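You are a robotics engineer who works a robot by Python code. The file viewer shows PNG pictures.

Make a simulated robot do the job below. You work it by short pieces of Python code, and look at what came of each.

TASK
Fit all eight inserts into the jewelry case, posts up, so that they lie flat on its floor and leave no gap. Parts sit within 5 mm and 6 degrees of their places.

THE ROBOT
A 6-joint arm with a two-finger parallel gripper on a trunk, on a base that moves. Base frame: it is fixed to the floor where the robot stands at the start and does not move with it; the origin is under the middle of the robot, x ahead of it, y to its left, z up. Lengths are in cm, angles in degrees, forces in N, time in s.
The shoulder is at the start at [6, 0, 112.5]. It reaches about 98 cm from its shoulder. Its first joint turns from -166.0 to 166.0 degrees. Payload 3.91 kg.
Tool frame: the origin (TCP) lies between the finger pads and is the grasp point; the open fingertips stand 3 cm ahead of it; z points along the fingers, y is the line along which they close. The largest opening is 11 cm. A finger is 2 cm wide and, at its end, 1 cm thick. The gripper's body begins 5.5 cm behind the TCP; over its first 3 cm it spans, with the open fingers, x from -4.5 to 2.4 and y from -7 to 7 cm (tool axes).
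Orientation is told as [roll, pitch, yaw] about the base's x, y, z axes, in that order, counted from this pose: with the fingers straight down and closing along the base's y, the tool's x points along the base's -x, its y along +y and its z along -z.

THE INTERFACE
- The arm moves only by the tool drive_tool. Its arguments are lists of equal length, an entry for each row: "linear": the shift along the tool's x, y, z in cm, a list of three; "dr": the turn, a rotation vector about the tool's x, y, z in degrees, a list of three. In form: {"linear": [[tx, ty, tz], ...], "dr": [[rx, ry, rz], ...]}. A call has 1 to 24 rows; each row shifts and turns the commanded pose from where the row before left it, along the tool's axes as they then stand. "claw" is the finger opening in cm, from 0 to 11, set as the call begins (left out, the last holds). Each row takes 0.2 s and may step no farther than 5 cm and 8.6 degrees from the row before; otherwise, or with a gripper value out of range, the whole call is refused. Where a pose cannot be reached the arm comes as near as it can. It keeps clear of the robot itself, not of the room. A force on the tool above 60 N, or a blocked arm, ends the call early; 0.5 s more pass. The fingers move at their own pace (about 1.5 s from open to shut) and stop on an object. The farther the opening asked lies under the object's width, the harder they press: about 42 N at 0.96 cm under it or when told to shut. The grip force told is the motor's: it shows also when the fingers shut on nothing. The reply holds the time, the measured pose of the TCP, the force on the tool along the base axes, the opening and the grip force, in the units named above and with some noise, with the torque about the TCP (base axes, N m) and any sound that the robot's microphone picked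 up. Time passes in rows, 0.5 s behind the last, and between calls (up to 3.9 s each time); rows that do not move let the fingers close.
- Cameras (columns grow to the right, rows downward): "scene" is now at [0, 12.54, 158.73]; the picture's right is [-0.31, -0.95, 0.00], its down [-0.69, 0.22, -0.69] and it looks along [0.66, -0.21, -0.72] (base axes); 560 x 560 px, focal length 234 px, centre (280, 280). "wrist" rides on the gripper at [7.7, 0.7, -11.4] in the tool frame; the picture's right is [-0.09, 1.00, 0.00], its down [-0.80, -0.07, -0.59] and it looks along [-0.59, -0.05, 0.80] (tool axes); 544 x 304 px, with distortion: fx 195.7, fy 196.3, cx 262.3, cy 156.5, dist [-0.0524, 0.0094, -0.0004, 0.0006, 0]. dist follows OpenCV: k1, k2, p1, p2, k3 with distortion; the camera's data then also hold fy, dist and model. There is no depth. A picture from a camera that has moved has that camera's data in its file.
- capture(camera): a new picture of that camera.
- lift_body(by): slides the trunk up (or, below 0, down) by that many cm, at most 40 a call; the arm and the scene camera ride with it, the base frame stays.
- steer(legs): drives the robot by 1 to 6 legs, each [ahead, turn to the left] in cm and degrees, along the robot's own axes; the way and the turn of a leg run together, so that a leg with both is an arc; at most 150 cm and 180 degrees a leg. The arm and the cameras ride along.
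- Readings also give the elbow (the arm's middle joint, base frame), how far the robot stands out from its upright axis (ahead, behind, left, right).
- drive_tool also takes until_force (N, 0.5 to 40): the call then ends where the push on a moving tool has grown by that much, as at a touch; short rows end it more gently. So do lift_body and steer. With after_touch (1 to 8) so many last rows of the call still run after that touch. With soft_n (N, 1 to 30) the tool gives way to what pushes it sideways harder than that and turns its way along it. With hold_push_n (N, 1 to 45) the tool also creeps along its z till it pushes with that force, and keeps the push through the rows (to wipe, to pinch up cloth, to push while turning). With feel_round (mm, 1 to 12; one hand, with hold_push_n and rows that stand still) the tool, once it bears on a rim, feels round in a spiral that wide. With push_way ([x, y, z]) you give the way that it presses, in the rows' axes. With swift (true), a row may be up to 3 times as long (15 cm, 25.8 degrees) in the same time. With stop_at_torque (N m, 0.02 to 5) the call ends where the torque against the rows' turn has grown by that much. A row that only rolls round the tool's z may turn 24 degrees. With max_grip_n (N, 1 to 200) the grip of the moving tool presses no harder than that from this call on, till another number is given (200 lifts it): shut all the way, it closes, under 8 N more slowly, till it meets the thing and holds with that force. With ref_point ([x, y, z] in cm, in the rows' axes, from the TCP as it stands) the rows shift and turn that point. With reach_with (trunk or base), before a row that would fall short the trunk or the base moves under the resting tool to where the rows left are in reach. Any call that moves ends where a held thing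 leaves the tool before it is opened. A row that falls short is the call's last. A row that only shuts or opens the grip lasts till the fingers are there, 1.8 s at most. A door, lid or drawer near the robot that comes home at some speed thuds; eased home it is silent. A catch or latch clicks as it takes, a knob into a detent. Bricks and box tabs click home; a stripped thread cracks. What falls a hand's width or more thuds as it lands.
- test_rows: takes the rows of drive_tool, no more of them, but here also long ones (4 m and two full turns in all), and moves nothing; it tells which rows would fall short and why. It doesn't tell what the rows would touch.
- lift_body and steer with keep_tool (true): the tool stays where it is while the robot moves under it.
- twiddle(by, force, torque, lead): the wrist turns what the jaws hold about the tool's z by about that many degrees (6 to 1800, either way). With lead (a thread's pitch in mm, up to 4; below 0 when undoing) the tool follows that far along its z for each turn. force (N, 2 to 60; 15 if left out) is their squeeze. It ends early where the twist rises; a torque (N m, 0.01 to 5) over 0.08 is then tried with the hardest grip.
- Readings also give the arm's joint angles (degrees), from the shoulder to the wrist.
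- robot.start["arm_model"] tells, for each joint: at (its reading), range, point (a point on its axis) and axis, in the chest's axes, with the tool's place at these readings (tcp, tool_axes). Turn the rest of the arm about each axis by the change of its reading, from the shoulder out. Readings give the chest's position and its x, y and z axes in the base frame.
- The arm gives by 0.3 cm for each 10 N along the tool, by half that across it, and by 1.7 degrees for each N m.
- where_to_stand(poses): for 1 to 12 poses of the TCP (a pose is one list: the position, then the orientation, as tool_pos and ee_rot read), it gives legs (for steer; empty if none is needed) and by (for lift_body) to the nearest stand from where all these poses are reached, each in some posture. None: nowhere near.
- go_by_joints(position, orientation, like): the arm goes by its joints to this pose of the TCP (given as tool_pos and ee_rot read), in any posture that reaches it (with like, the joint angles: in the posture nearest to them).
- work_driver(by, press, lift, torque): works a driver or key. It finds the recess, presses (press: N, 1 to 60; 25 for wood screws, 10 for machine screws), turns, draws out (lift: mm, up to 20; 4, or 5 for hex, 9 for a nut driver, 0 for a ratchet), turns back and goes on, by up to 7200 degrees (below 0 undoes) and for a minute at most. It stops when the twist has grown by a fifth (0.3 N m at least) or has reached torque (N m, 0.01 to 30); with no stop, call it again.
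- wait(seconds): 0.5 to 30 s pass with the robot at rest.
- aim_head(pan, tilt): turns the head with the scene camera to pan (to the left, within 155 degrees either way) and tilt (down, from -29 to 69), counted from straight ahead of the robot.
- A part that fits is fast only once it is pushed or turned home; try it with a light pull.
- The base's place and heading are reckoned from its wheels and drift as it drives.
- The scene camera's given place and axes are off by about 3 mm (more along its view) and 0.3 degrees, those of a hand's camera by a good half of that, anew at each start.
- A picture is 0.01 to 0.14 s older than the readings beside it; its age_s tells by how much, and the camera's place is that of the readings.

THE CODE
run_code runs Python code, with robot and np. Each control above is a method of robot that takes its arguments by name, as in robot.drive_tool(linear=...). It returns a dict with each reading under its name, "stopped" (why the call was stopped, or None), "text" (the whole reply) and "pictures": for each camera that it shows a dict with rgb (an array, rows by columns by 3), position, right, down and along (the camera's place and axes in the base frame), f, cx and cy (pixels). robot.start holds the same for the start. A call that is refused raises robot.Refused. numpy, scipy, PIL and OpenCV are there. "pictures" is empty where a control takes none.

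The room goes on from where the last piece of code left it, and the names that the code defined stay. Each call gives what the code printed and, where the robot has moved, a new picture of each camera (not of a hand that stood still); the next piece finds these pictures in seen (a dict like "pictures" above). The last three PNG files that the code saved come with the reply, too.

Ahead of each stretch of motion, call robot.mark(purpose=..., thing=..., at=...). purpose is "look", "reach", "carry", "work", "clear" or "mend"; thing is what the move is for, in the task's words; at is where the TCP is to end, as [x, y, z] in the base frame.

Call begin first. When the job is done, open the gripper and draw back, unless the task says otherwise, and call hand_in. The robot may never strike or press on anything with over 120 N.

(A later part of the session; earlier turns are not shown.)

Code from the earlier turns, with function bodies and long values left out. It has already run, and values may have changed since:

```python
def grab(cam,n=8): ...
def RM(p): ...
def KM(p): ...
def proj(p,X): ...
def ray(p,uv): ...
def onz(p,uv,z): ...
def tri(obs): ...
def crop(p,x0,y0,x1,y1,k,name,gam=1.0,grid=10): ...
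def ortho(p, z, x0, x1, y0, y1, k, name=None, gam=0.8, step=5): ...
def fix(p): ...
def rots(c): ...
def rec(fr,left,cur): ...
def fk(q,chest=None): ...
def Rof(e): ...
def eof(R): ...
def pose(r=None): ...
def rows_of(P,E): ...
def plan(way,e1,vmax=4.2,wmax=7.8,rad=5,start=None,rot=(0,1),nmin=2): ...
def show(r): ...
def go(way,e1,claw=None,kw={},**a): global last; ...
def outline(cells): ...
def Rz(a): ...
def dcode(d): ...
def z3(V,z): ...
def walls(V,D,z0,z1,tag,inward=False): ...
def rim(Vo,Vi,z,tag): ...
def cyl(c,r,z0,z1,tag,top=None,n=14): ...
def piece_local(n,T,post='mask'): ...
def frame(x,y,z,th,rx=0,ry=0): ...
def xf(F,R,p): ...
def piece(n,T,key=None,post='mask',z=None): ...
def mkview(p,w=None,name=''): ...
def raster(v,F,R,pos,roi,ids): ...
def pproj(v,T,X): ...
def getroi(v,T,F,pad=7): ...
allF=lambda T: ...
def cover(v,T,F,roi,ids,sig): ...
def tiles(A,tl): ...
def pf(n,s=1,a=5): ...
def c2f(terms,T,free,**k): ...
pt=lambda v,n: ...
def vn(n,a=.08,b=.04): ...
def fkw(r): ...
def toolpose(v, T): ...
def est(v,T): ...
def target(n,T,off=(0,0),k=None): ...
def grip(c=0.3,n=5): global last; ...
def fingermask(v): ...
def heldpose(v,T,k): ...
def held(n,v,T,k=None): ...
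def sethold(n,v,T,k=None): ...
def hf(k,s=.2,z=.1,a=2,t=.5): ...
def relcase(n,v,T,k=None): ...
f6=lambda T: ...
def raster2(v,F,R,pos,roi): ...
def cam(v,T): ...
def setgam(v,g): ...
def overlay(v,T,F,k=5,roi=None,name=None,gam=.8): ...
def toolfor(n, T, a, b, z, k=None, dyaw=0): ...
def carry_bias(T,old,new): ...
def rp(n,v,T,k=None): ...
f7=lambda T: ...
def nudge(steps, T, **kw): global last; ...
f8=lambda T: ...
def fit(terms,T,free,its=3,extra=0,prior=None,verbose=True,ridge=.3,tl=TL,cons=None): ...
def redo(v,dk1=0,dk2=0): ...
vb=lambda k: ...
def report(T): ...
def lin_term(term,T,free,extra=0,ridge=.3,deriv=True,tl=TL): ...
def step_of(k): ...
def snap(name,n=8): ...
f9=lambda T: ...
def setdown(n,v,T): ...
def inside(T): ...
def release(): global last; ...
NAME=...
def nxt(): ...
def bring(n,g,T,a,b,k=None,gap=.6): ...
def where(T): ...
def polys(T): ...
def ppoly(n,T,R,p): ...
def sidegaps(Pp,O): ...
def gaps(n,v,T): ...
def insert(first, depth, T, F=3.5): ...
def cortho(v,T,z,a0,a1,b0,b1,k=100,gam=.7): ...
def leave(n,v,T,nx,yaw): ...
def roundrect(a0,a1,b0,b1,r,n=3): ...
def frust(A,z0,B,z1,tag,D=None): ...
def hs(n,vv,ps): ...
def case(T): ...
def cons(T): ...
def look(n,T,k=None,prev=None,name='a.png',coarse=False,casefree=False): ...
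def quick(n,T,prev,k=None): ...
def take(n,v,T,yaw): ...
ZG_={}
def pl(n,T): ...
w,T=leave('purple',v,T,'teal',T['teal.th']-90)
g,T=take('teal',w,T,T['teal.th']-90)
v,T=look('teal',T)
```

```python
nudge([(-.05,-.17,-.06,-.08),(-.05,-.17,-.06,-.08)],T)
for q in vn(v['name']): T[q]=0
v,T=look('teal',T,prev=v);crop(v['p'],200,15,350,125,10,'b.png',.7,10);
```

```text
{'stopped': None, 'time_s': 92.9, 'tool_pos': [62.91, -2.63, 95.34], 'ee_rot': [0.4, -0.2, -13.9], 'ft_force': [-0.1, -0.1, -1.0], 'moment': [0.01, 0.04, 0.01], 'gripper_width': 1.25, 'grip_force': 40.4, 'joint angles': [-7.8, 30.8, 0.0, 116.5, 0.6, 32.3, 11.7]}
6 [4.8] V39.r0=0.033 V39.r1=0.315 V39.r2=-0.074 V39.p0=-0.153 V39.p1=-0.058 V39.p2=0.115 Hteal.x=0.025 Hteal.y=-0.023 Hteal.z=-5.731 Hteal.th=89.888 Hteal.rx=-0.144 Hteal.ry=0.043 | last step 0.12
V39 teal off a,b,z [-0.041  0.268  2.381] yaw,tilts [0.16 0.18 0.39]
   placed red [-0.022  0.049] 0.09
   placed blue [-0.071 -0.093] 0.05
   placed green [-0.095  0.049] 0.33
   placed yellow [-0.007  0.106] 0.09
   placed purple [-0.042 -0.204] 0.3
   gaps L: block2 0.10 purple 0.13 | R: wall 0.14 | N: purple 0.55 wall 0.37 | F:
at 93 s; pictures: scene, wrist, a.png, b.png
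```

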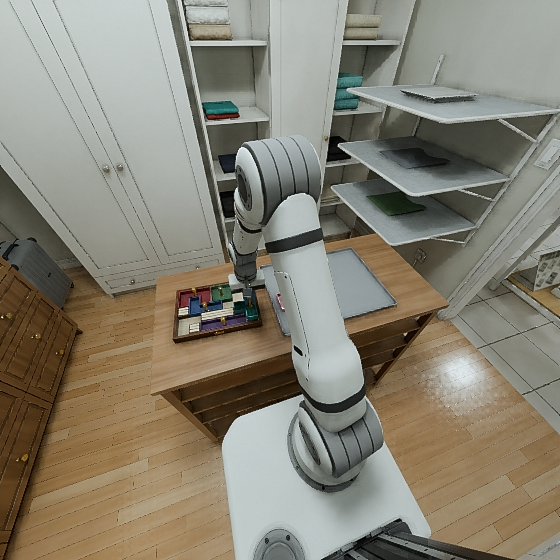

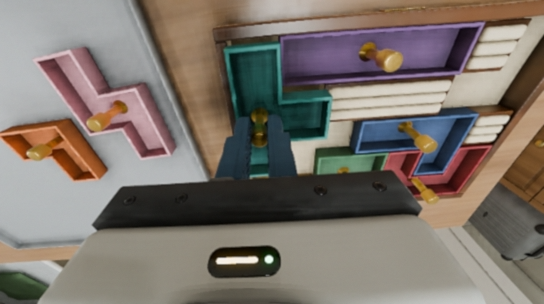

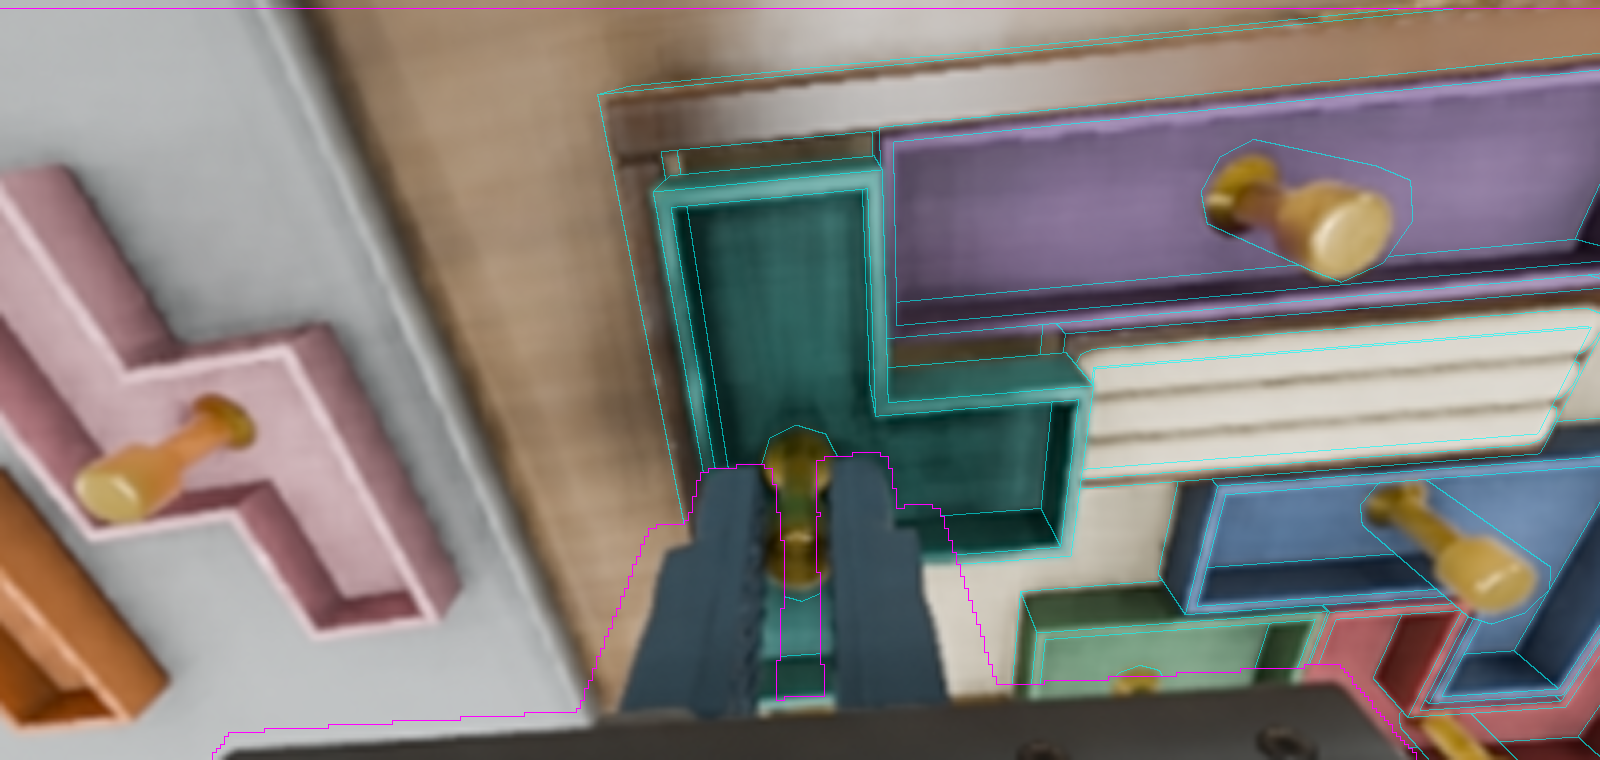

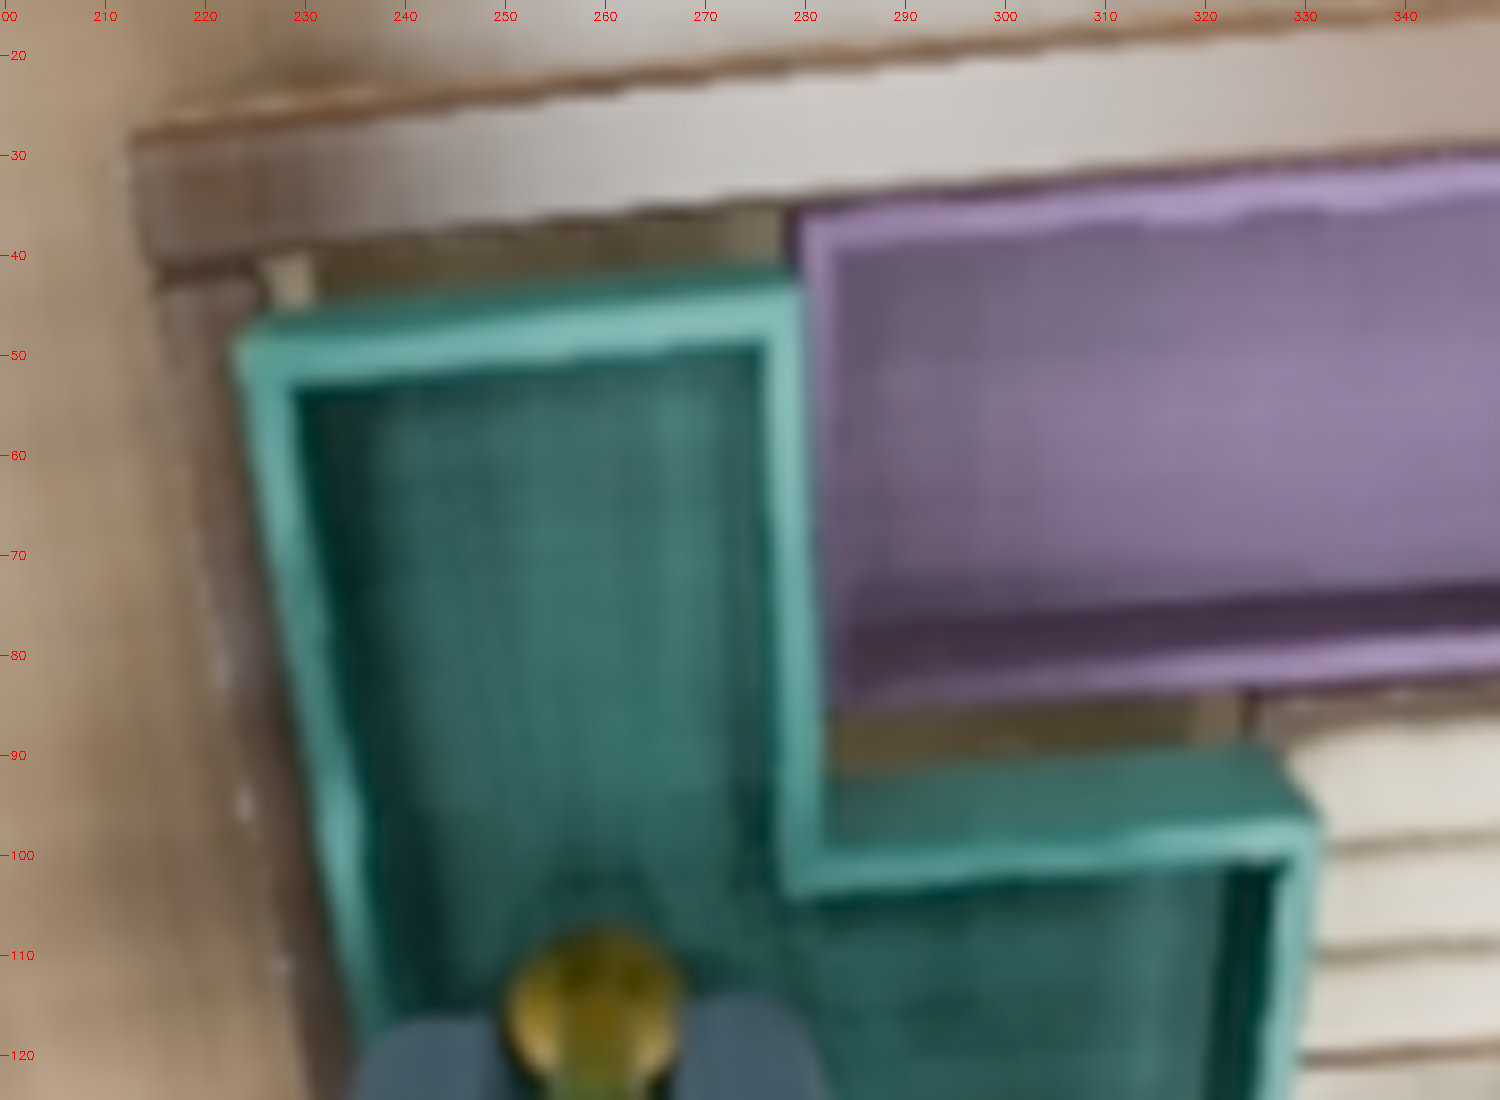

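```python
insert([(.05,0,-.05),(.02,0,-.08)],95.33-(ZG_['teal']+.52),T)
v,T=look('teal',T,prev=v);crop(v['p'],200,15,350,125,10,'b.png',.7,10);
```

```text
{'stopped': "stopped in row 14: the force on the tool changed by as much as was asked; the commanded pose now lies on the row's line, as far along as the tool got", 'time_s': 96.4, 'tool_pos': [62.92, -2.75, 92.99], 'ee_rot': [0.4, -0.2, -14.0], 'ft_force': [-0.5, 0.6, 1.3], 'moment': [-0.06, 0.01, 0.01], 'gripper_width': 1.25, 'grip_force': 40.7, 'joint angles': [-7.7, 33.7, 0.0, 116.6, 0.6, 29.4, 11.6]}
sank 2.35 of 2.40
6 [4.1] V40.r0=-0.326 V40.r1=-0.204 V40.r2=-0.044 V40.p0=0.022 V40.p1=-0.073 V40.p2=-0.087 Hteal.x=0.031 Hteal.y=-0.015 Hteal.z=-5.744 Hteal.th=89.873 Hteal.rx=-0.137 Hteal.ry=0.085 | last step 0.18
V40 teal off a,b,z [0.134 0.125 0.143] yaw,tilts [-0.26  0.34  0.01]
   placed red [0.051 0.059] 0.05
   placed blue [-0.009 -0.116] 0.01
   placed green [-0.017  0.024] 0.18
   placed yellow [-0.007  0.106] 0.09
   placed purple [-0.005 -0.12 ] -0.22
   gaps L: block2 0.27 purple 0.24 | R: wall -0.05 | N: purple 0.41 wall 0.23 | F:
at 96 s; pictures: scene, wrist, a.png, b.png
```

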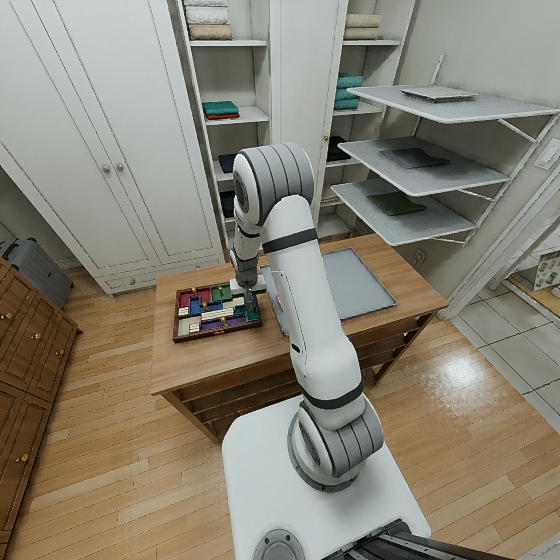

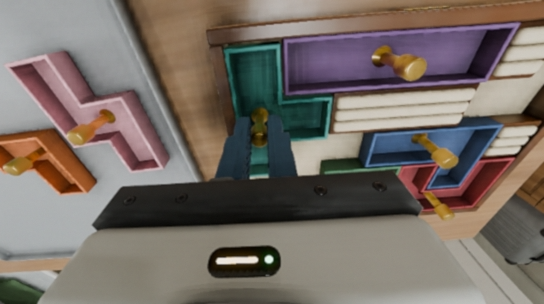

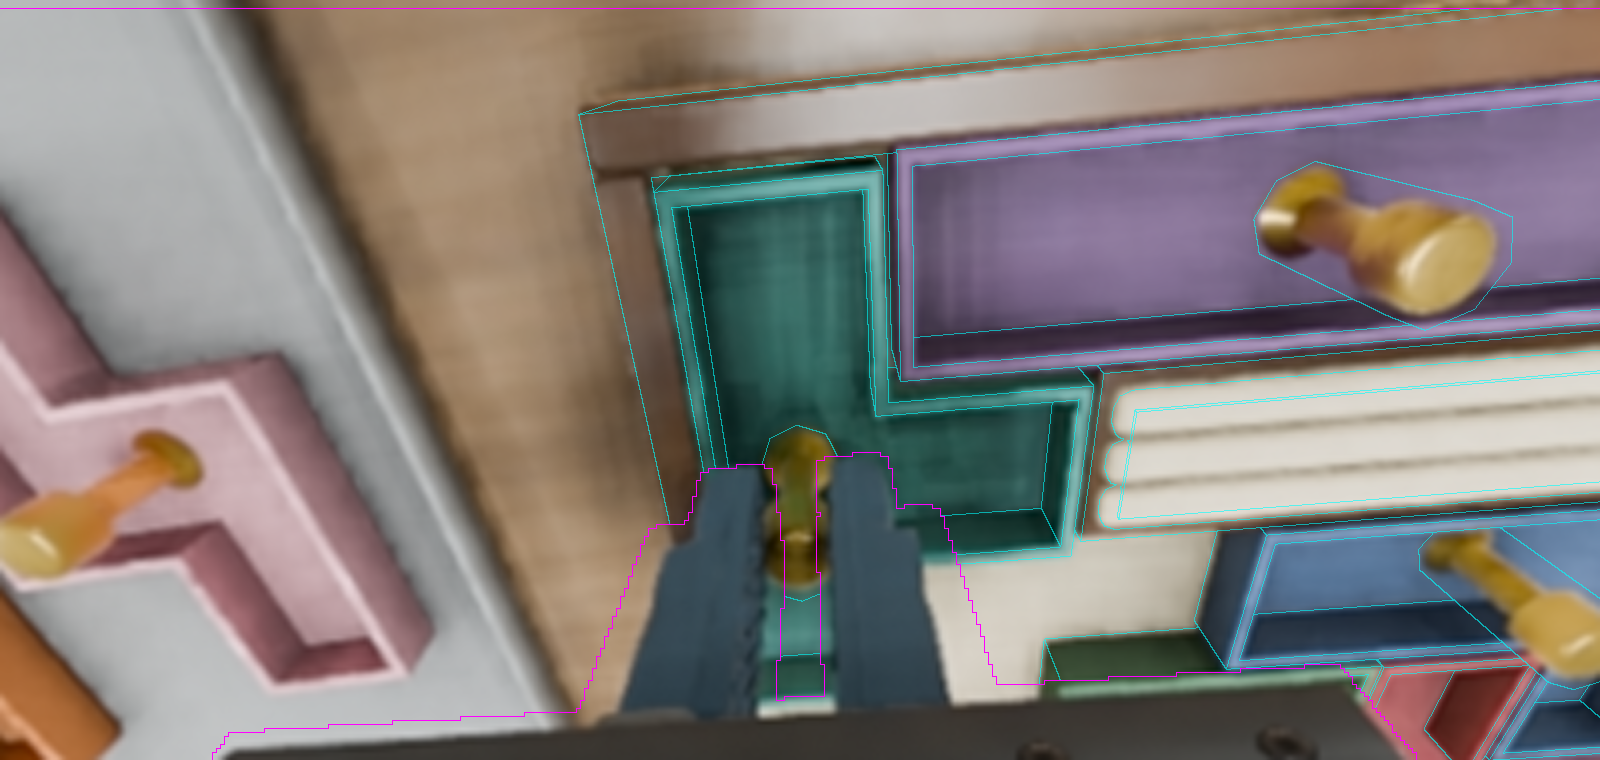

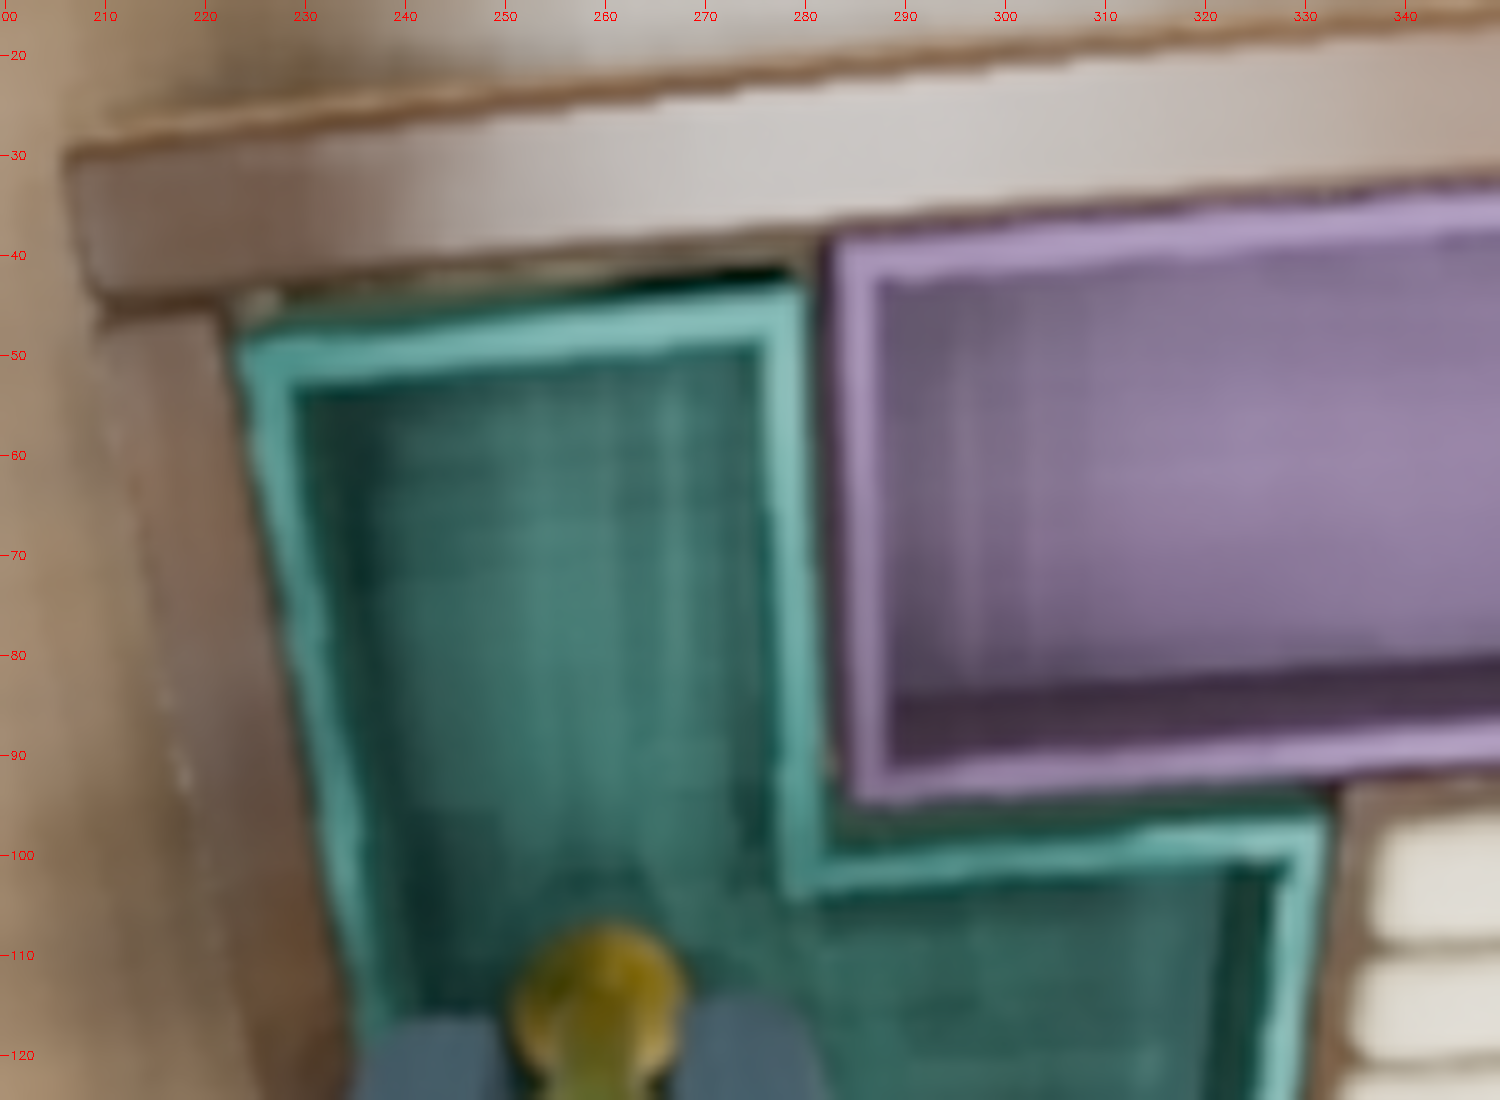

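```python
robot.mark(purpose='carry',thing=NAME['teal'],at=[62.6,-2.68,93.0])
nudge([(0,-.13,0),(0,-.12,0),(0,-.1,0)],T,until_force=3)
v,T=quick('teal',T,v);crop(v['p'],200,15,350,125,10,'c.png',.7,10)
w,T=leave('teal',v,T,'pink',T['pink.th']-90)
```

```text
{'stopped': None, 'time_s': 97.2, 'tool_pos': [62.74, -2.69, 92.88], 'ee_rot': [0.4, -0.3, -14.0], 'ft_force': [2.4, -1.1, 0.7], 'moment': [-0.08, -0.03, 0.04], 'gripper_width': 1.25, 'grip_force': 40.2, 'joint angles': [-7.9, 33.4, 0.0, 117.3, 0.5, 28.9, 11.8]}
V41 teal off a,b,z [ 0.096 -0.036  0.077] yaw,tilts [0.26 0.22 0.24]
   placed red [0.024 0.042] 0.18
   placed blue [-0.003 -0.108] 0.18
   placed green [-0.051  0.06 ] 0.41
   placed yellow [-0.007  0.106] 0.09
   placed purple [ 0.032 -0.065] -0.04
   gaps L: block2 0.23 purple 0.19 | R: wall -0.01 | N: purple 0.13 wall 0.07 | F: 
{'stopped': None, 'time_s': 98.0, 'tool_pos': [62.59, -2.79, 92.87], 'ee_rot': [0.3, -0.4, -14.0], 'ft_force': [-0.4, 0.2, 0.0], 'moment': [-0.03, 0.0, -0.03], 'gripper_width': 3.22, 'grip_force': 0.2, 'joint angles': [-7.8, 33.3, 0.0, 117.5, 0.5, 28.7, 11.8]}
{'stopped': None, 'time_s': 101.5, 'tool_pos': [58.13, -17.24, 95.83], 'ee_rot': [-0.2, 0.3, -100.3], 'ft_force': [0.0, 0.0, 0.1], 'moment': [-0.01, 0.06, 0.01], 'gripper_width': 3.22, 'grip_force': 0.0, 'joint angles': [11.0, 28.4, 0.0, 119.9, 0.3, 31.8, 79.5]}
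1 [4.4] pink.x=58.517 pink.y=-16.887 pink.th=-10.102 | last step 0.10
(array([ 58.14365449, -17.09022866,  95.88263537]), array([-1.00252064e-01,  2.88349618e-01, -1.00311622e+02]))
at 102 s; pictures: scene, wrist, b.png, c.png, a.png
```

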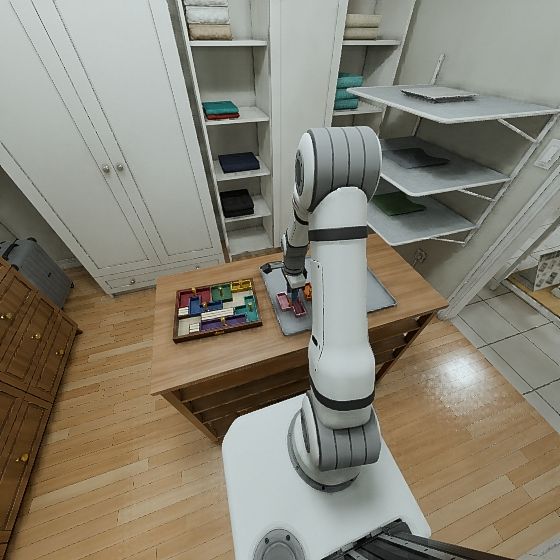

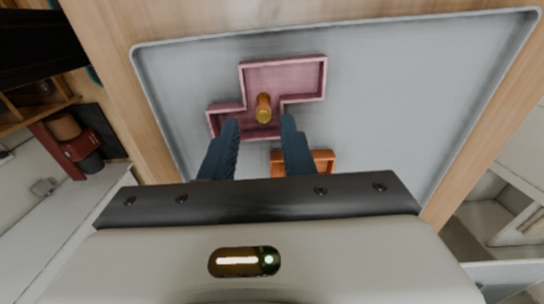

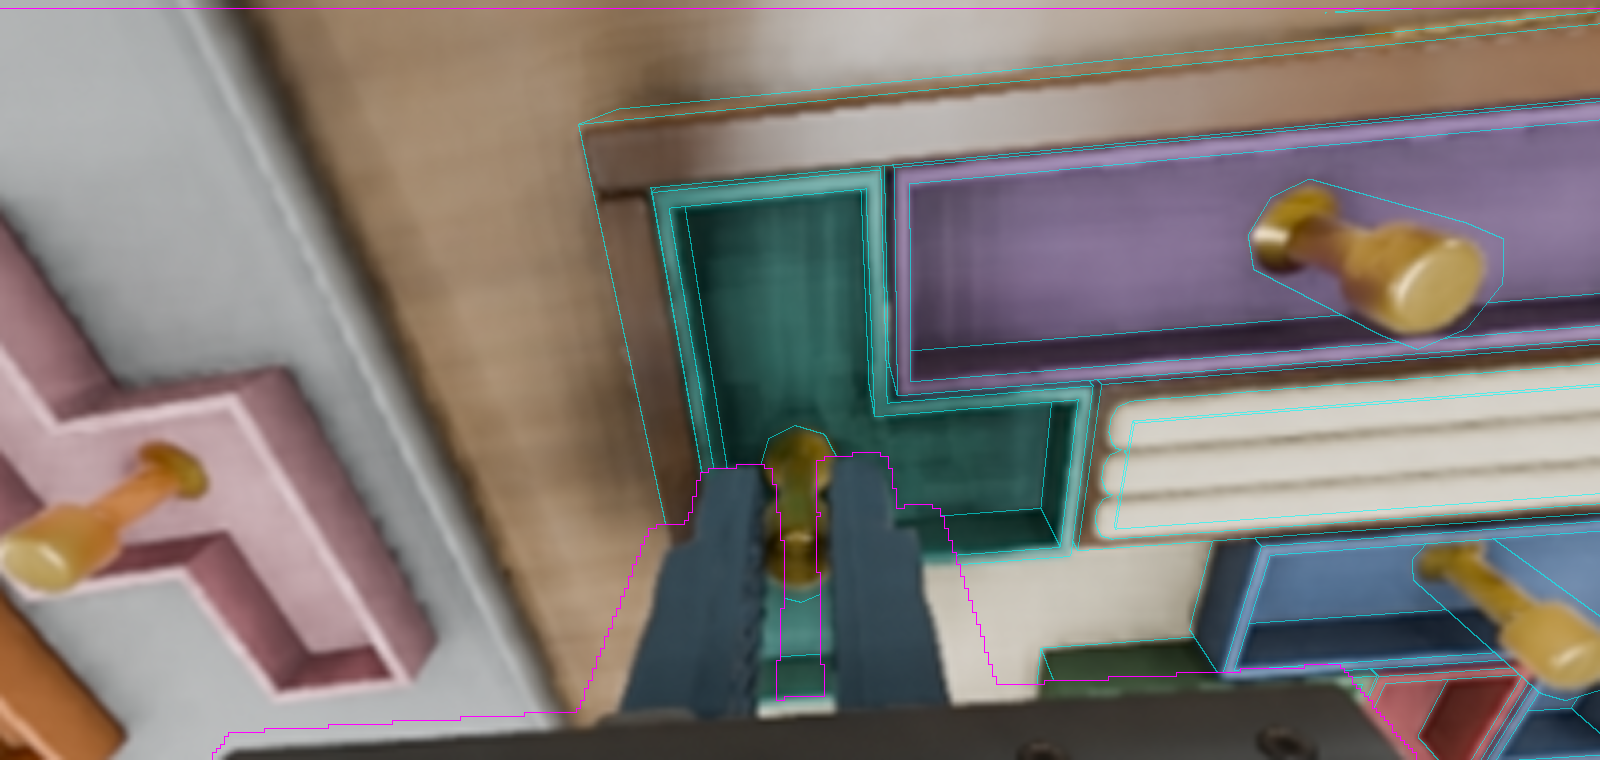

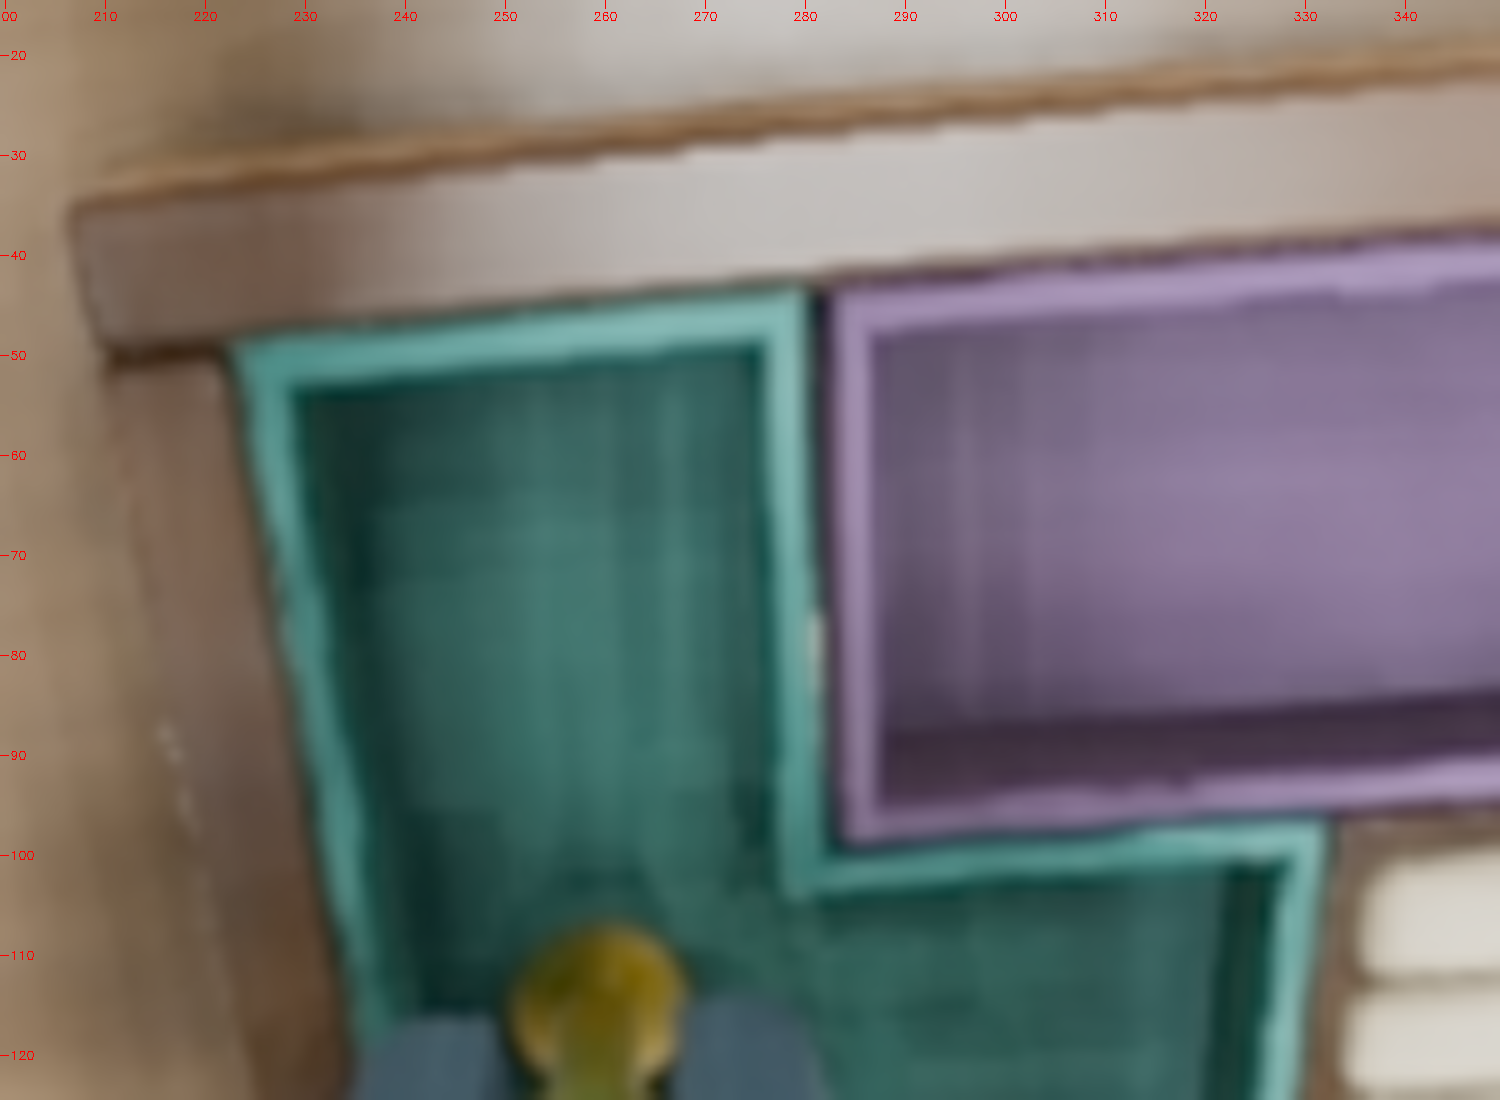

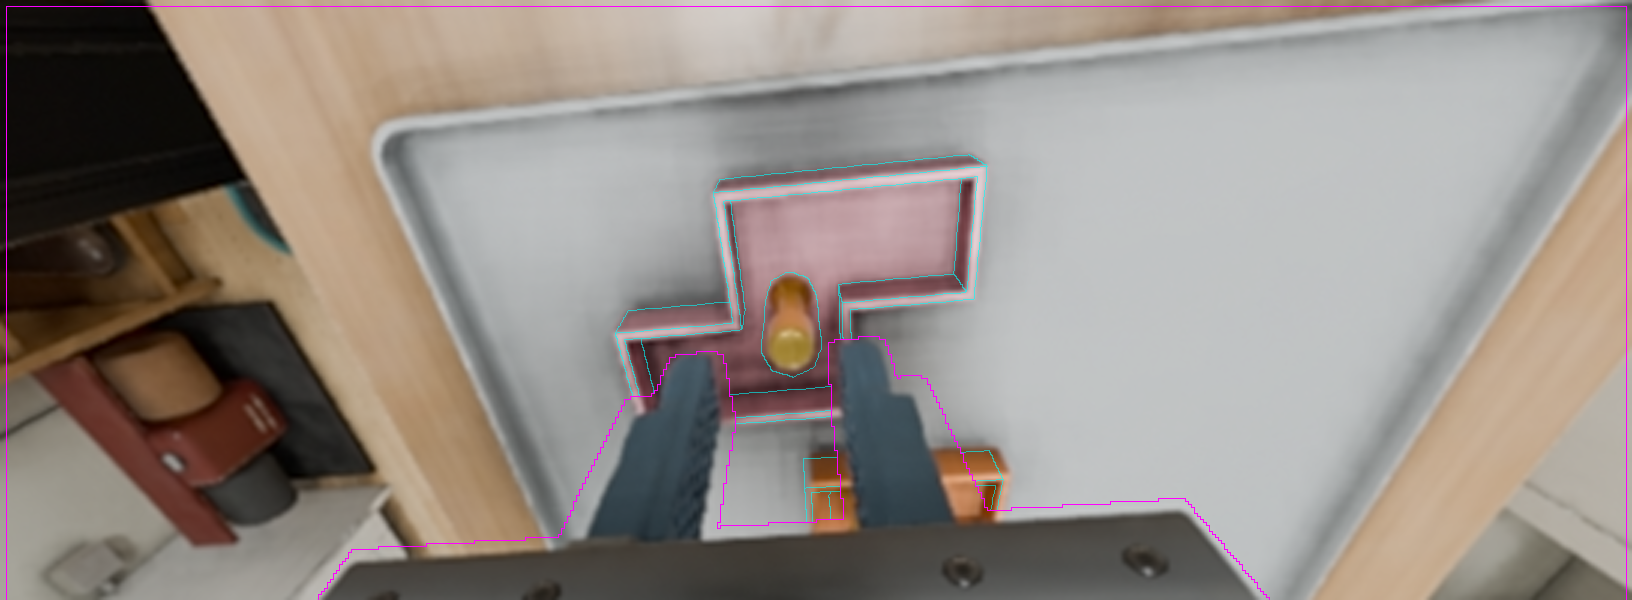

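```python
g,T=take('pink',w,T,T['pink.th']-90)
bring('pink',g,T,0.,0.,gap=.55)
v,T=look('pink',T);crop(v['p'],170,20,380,180,7,'b.png',.7,20);
```

```text
{'stopped': None, 'time_s': 102.5, 'tool_pos': [58.43, -16.8, 92.17], 'ee_rot': [0.2, -0.4, -100.2], 'ft_force': [0.2, 0.4, -0.3], 'moment': [0.01, -0.04, 0.01], 'gripper_width': 3.22, 'grip_force': 0.0, 'joint angles': [10.2, 33.2, 0.0, 120.0, -1.0, 26.6, 81.3]}
{'stopped': None, 'time_s': 103.3, 'tool_pos': [58.47, -16.79, 92.14], 'ee_rot': [0.2, -0.4, -99.6], 'ft_force': [0.5, -0.4, 0.3], 'moment': [0.02, -0.01, 0.03], 'gripper_width': 1.28, 'grip_force': 40.0, 'joint angles': [10.2, 33.2, 0.0, 119.9, -1.0, 26.6, 80.8]}
3 [4.9] Hpink.x=0.050 Hpink.y=-0.025 Hpink.z=-5.526 Hpink.th=89.693 Hpink.rx=-0.134 Hpink.ry=0.341 | last step 0.11
to [69.44 -0.25 95.28] [  0.13  -0.34 -13.7 ]
{'stopped': None, 'time_s': 107.5, 'tool_pos': [69.69, -0.31, 95.12], 'ee_rot': [0.4, 0.0, -14.1], 'ft_force': [-0.6, -0.5, -1.1], 'moment': [-0.01, -0.01, -0.02], 'gripper_width': 1.28, 'grip_force': 39.9, 'joint angles': [-10.6, 37.3, 0.0, 103.5, 0.5, 38.9, 14.7]}
6 [4.1] V44.r0=-0.024 V44.r1=0.139 V44.r2=0.004 V44.p0=-0.016 V44.p1=0.083 V44.p2=-0.050 Hpink.x=0.082 Hpink.y=-0.015 Hpink.z=-5.517 Hpink.th=89.604 Hpink.rx=-0.002 Hpink.ry=0.105 | last step 0.11
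V44 pink off a,b,z [0.014 0.119 2.67 ] yaw,tilts [-0.35  0.02  0.32]
   placed red [-0.028  0.064] 0.04
   placed blue [-0.082 -0.08 ] 0.15
   placed green [-0.067  0.083] 0.38
   placed yellow [-0.007 -0.076] 0.22
   placed purple [-0.022 -0.055] -0.01
   placed teal [ 0.052 -0.067] 0.18
   gaps L: green 0.18 blue 0.19 | R: teal 0.14 wall 0.07 | N: teal 0.27 block2 0.28 | F: yellow -0.10 green 0.05
at 108 s; pictures: scene, wrist, a.png, b.png
```

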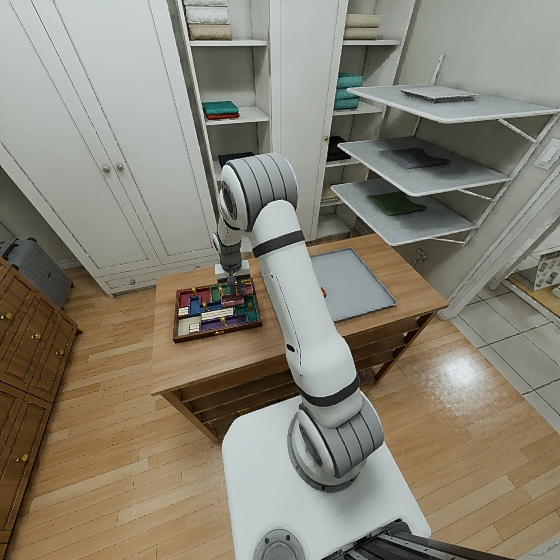

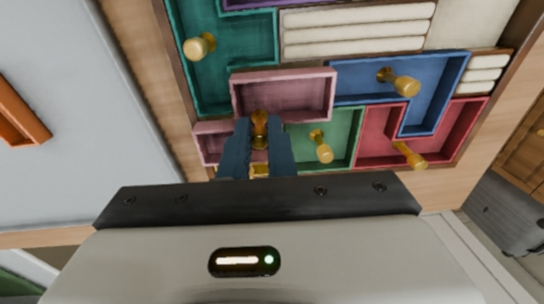

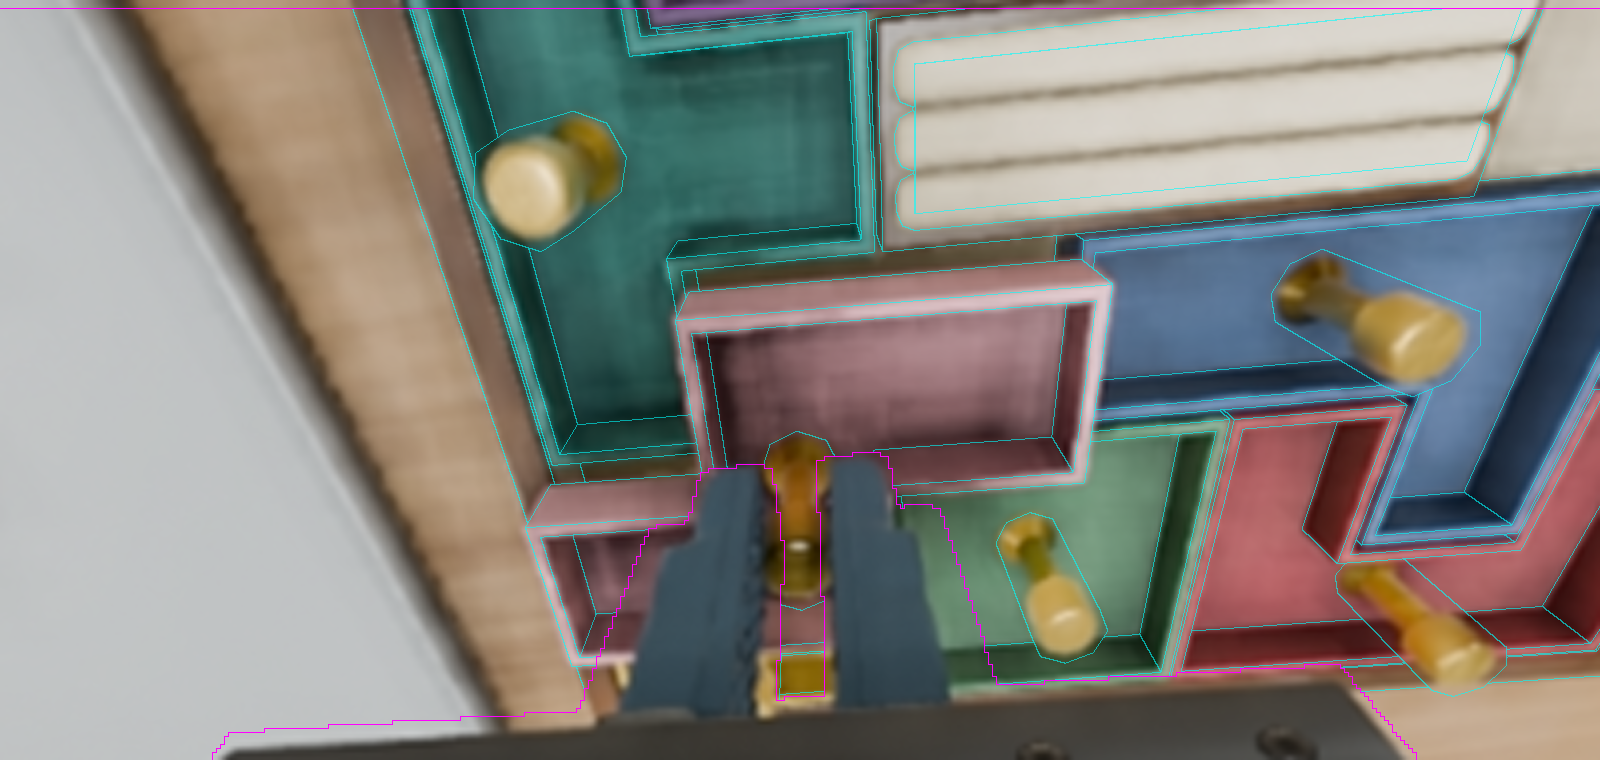

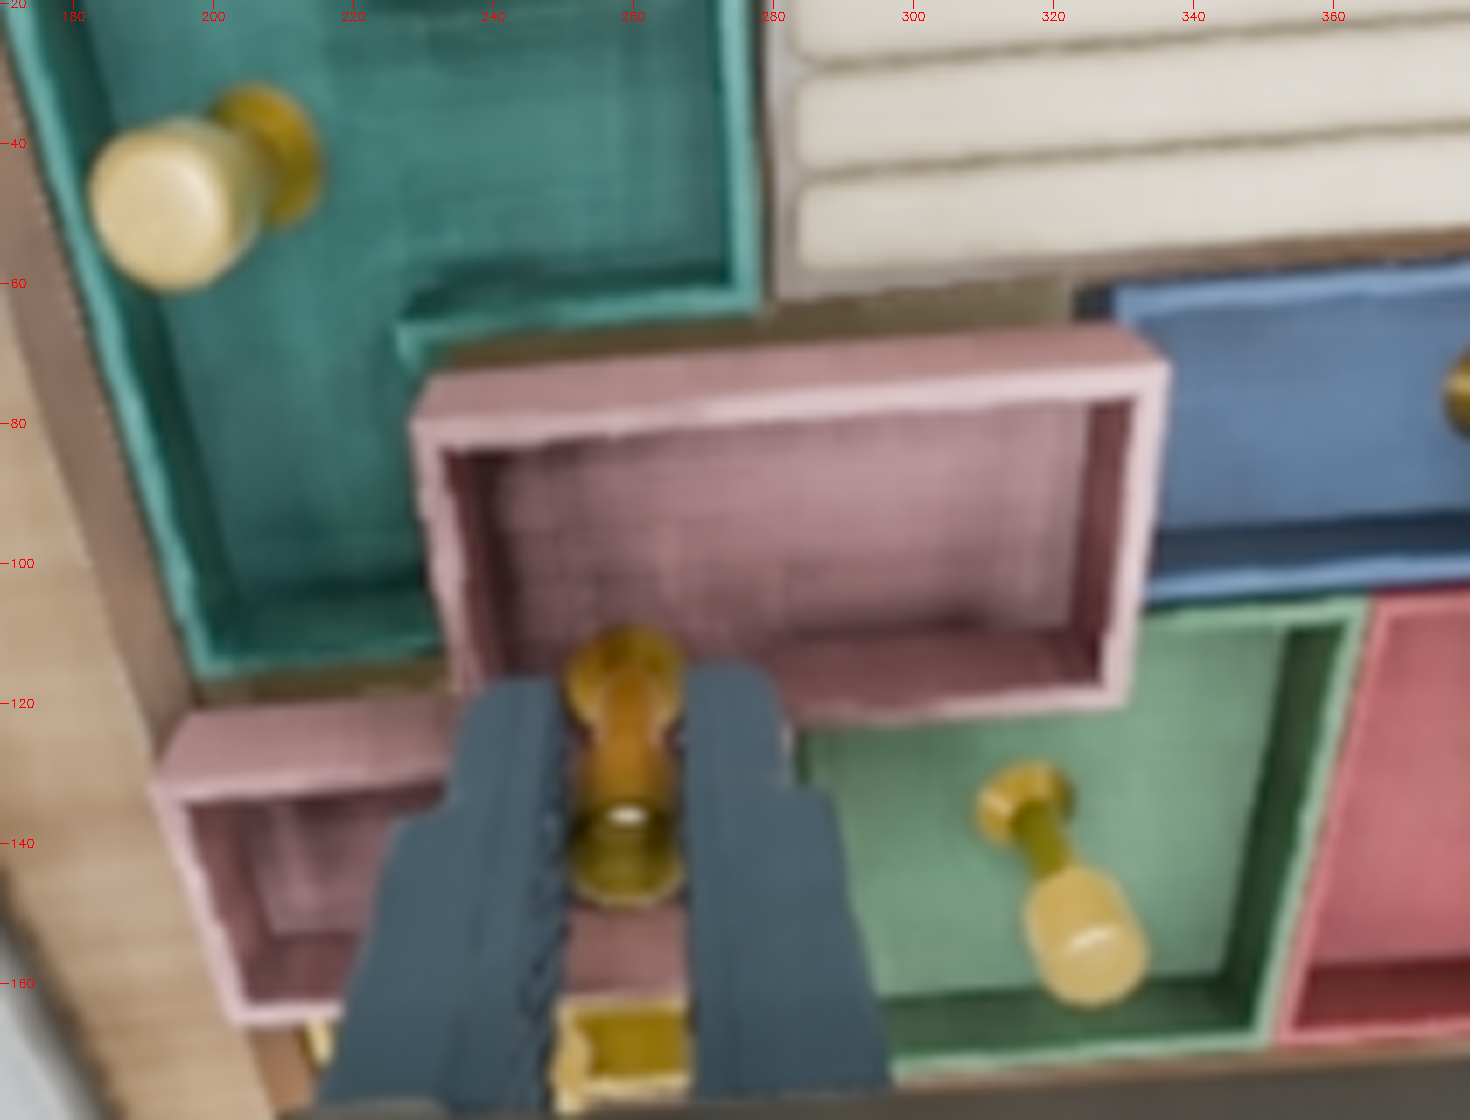

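```python
(T['Pyellow.x'],T['Pyellow.y']),_=target('yellow',T,(0,.06))
nudge([(-.02,-.07,-.15,.22),(-.02,-.06,-.15,.2)],T)
v,T=look('pink',T,prev=v);crop(v['p'],180,45,350,135,9,'b.png',.7,10);
```

```text
{'stopped': None, 'time_s': 108.2, 'tool_pos': [69.46, -0.35, 94.87], 'ee_rot': [0.3, 0.0, -13.6], 'ft_force': [0.5, -0.6, -0.7], 'moment': [0.03, -0.01, -0.03], 'gripper_width': 1.28, 'grip_force': 40.3, 'joint angles': [-10.6, 37.5, 0.0, 103.7, 0.5, 38.6, 14.2]}
3 [4.2] V45.r0=-0.044 V45.r1=0.187 V45.r2=-0.052 V45.p0=-0.022 V45.p1=-0.006 V45.p2=-0.019 Hpink.x=0.086 Hpink.y=-0.015 Hpink.z=-5.514 Hpink.th=89.659 Hpink.rx=0.135 Hpink.ry=-0.020 | last step 0.11
V45 pink off a,b,z [0.018 0.012 2.43 ] yaw,tilts [0.3  0.1  0.43]
   placed red [-0.036  0.074] 0.08
   placed blue [-0.089 -0.068] 0.12
   placed green [-0.077  0.082] 0.35
   placed yellow [-0.     0.069] 0.2
   placed purple [-0.031 -0.033] -0.0
   placed teal [ 0.052 -0.056] 0.06
   gaps L: green 0.19 blue 0.23 | R: teal 0.13 wall 0.09 | N: teal 0.19 block2 0.13 | F: yellow 0.16 green 0.22
at 108 s; pictures: scene, wrist, a.png, b.png
```

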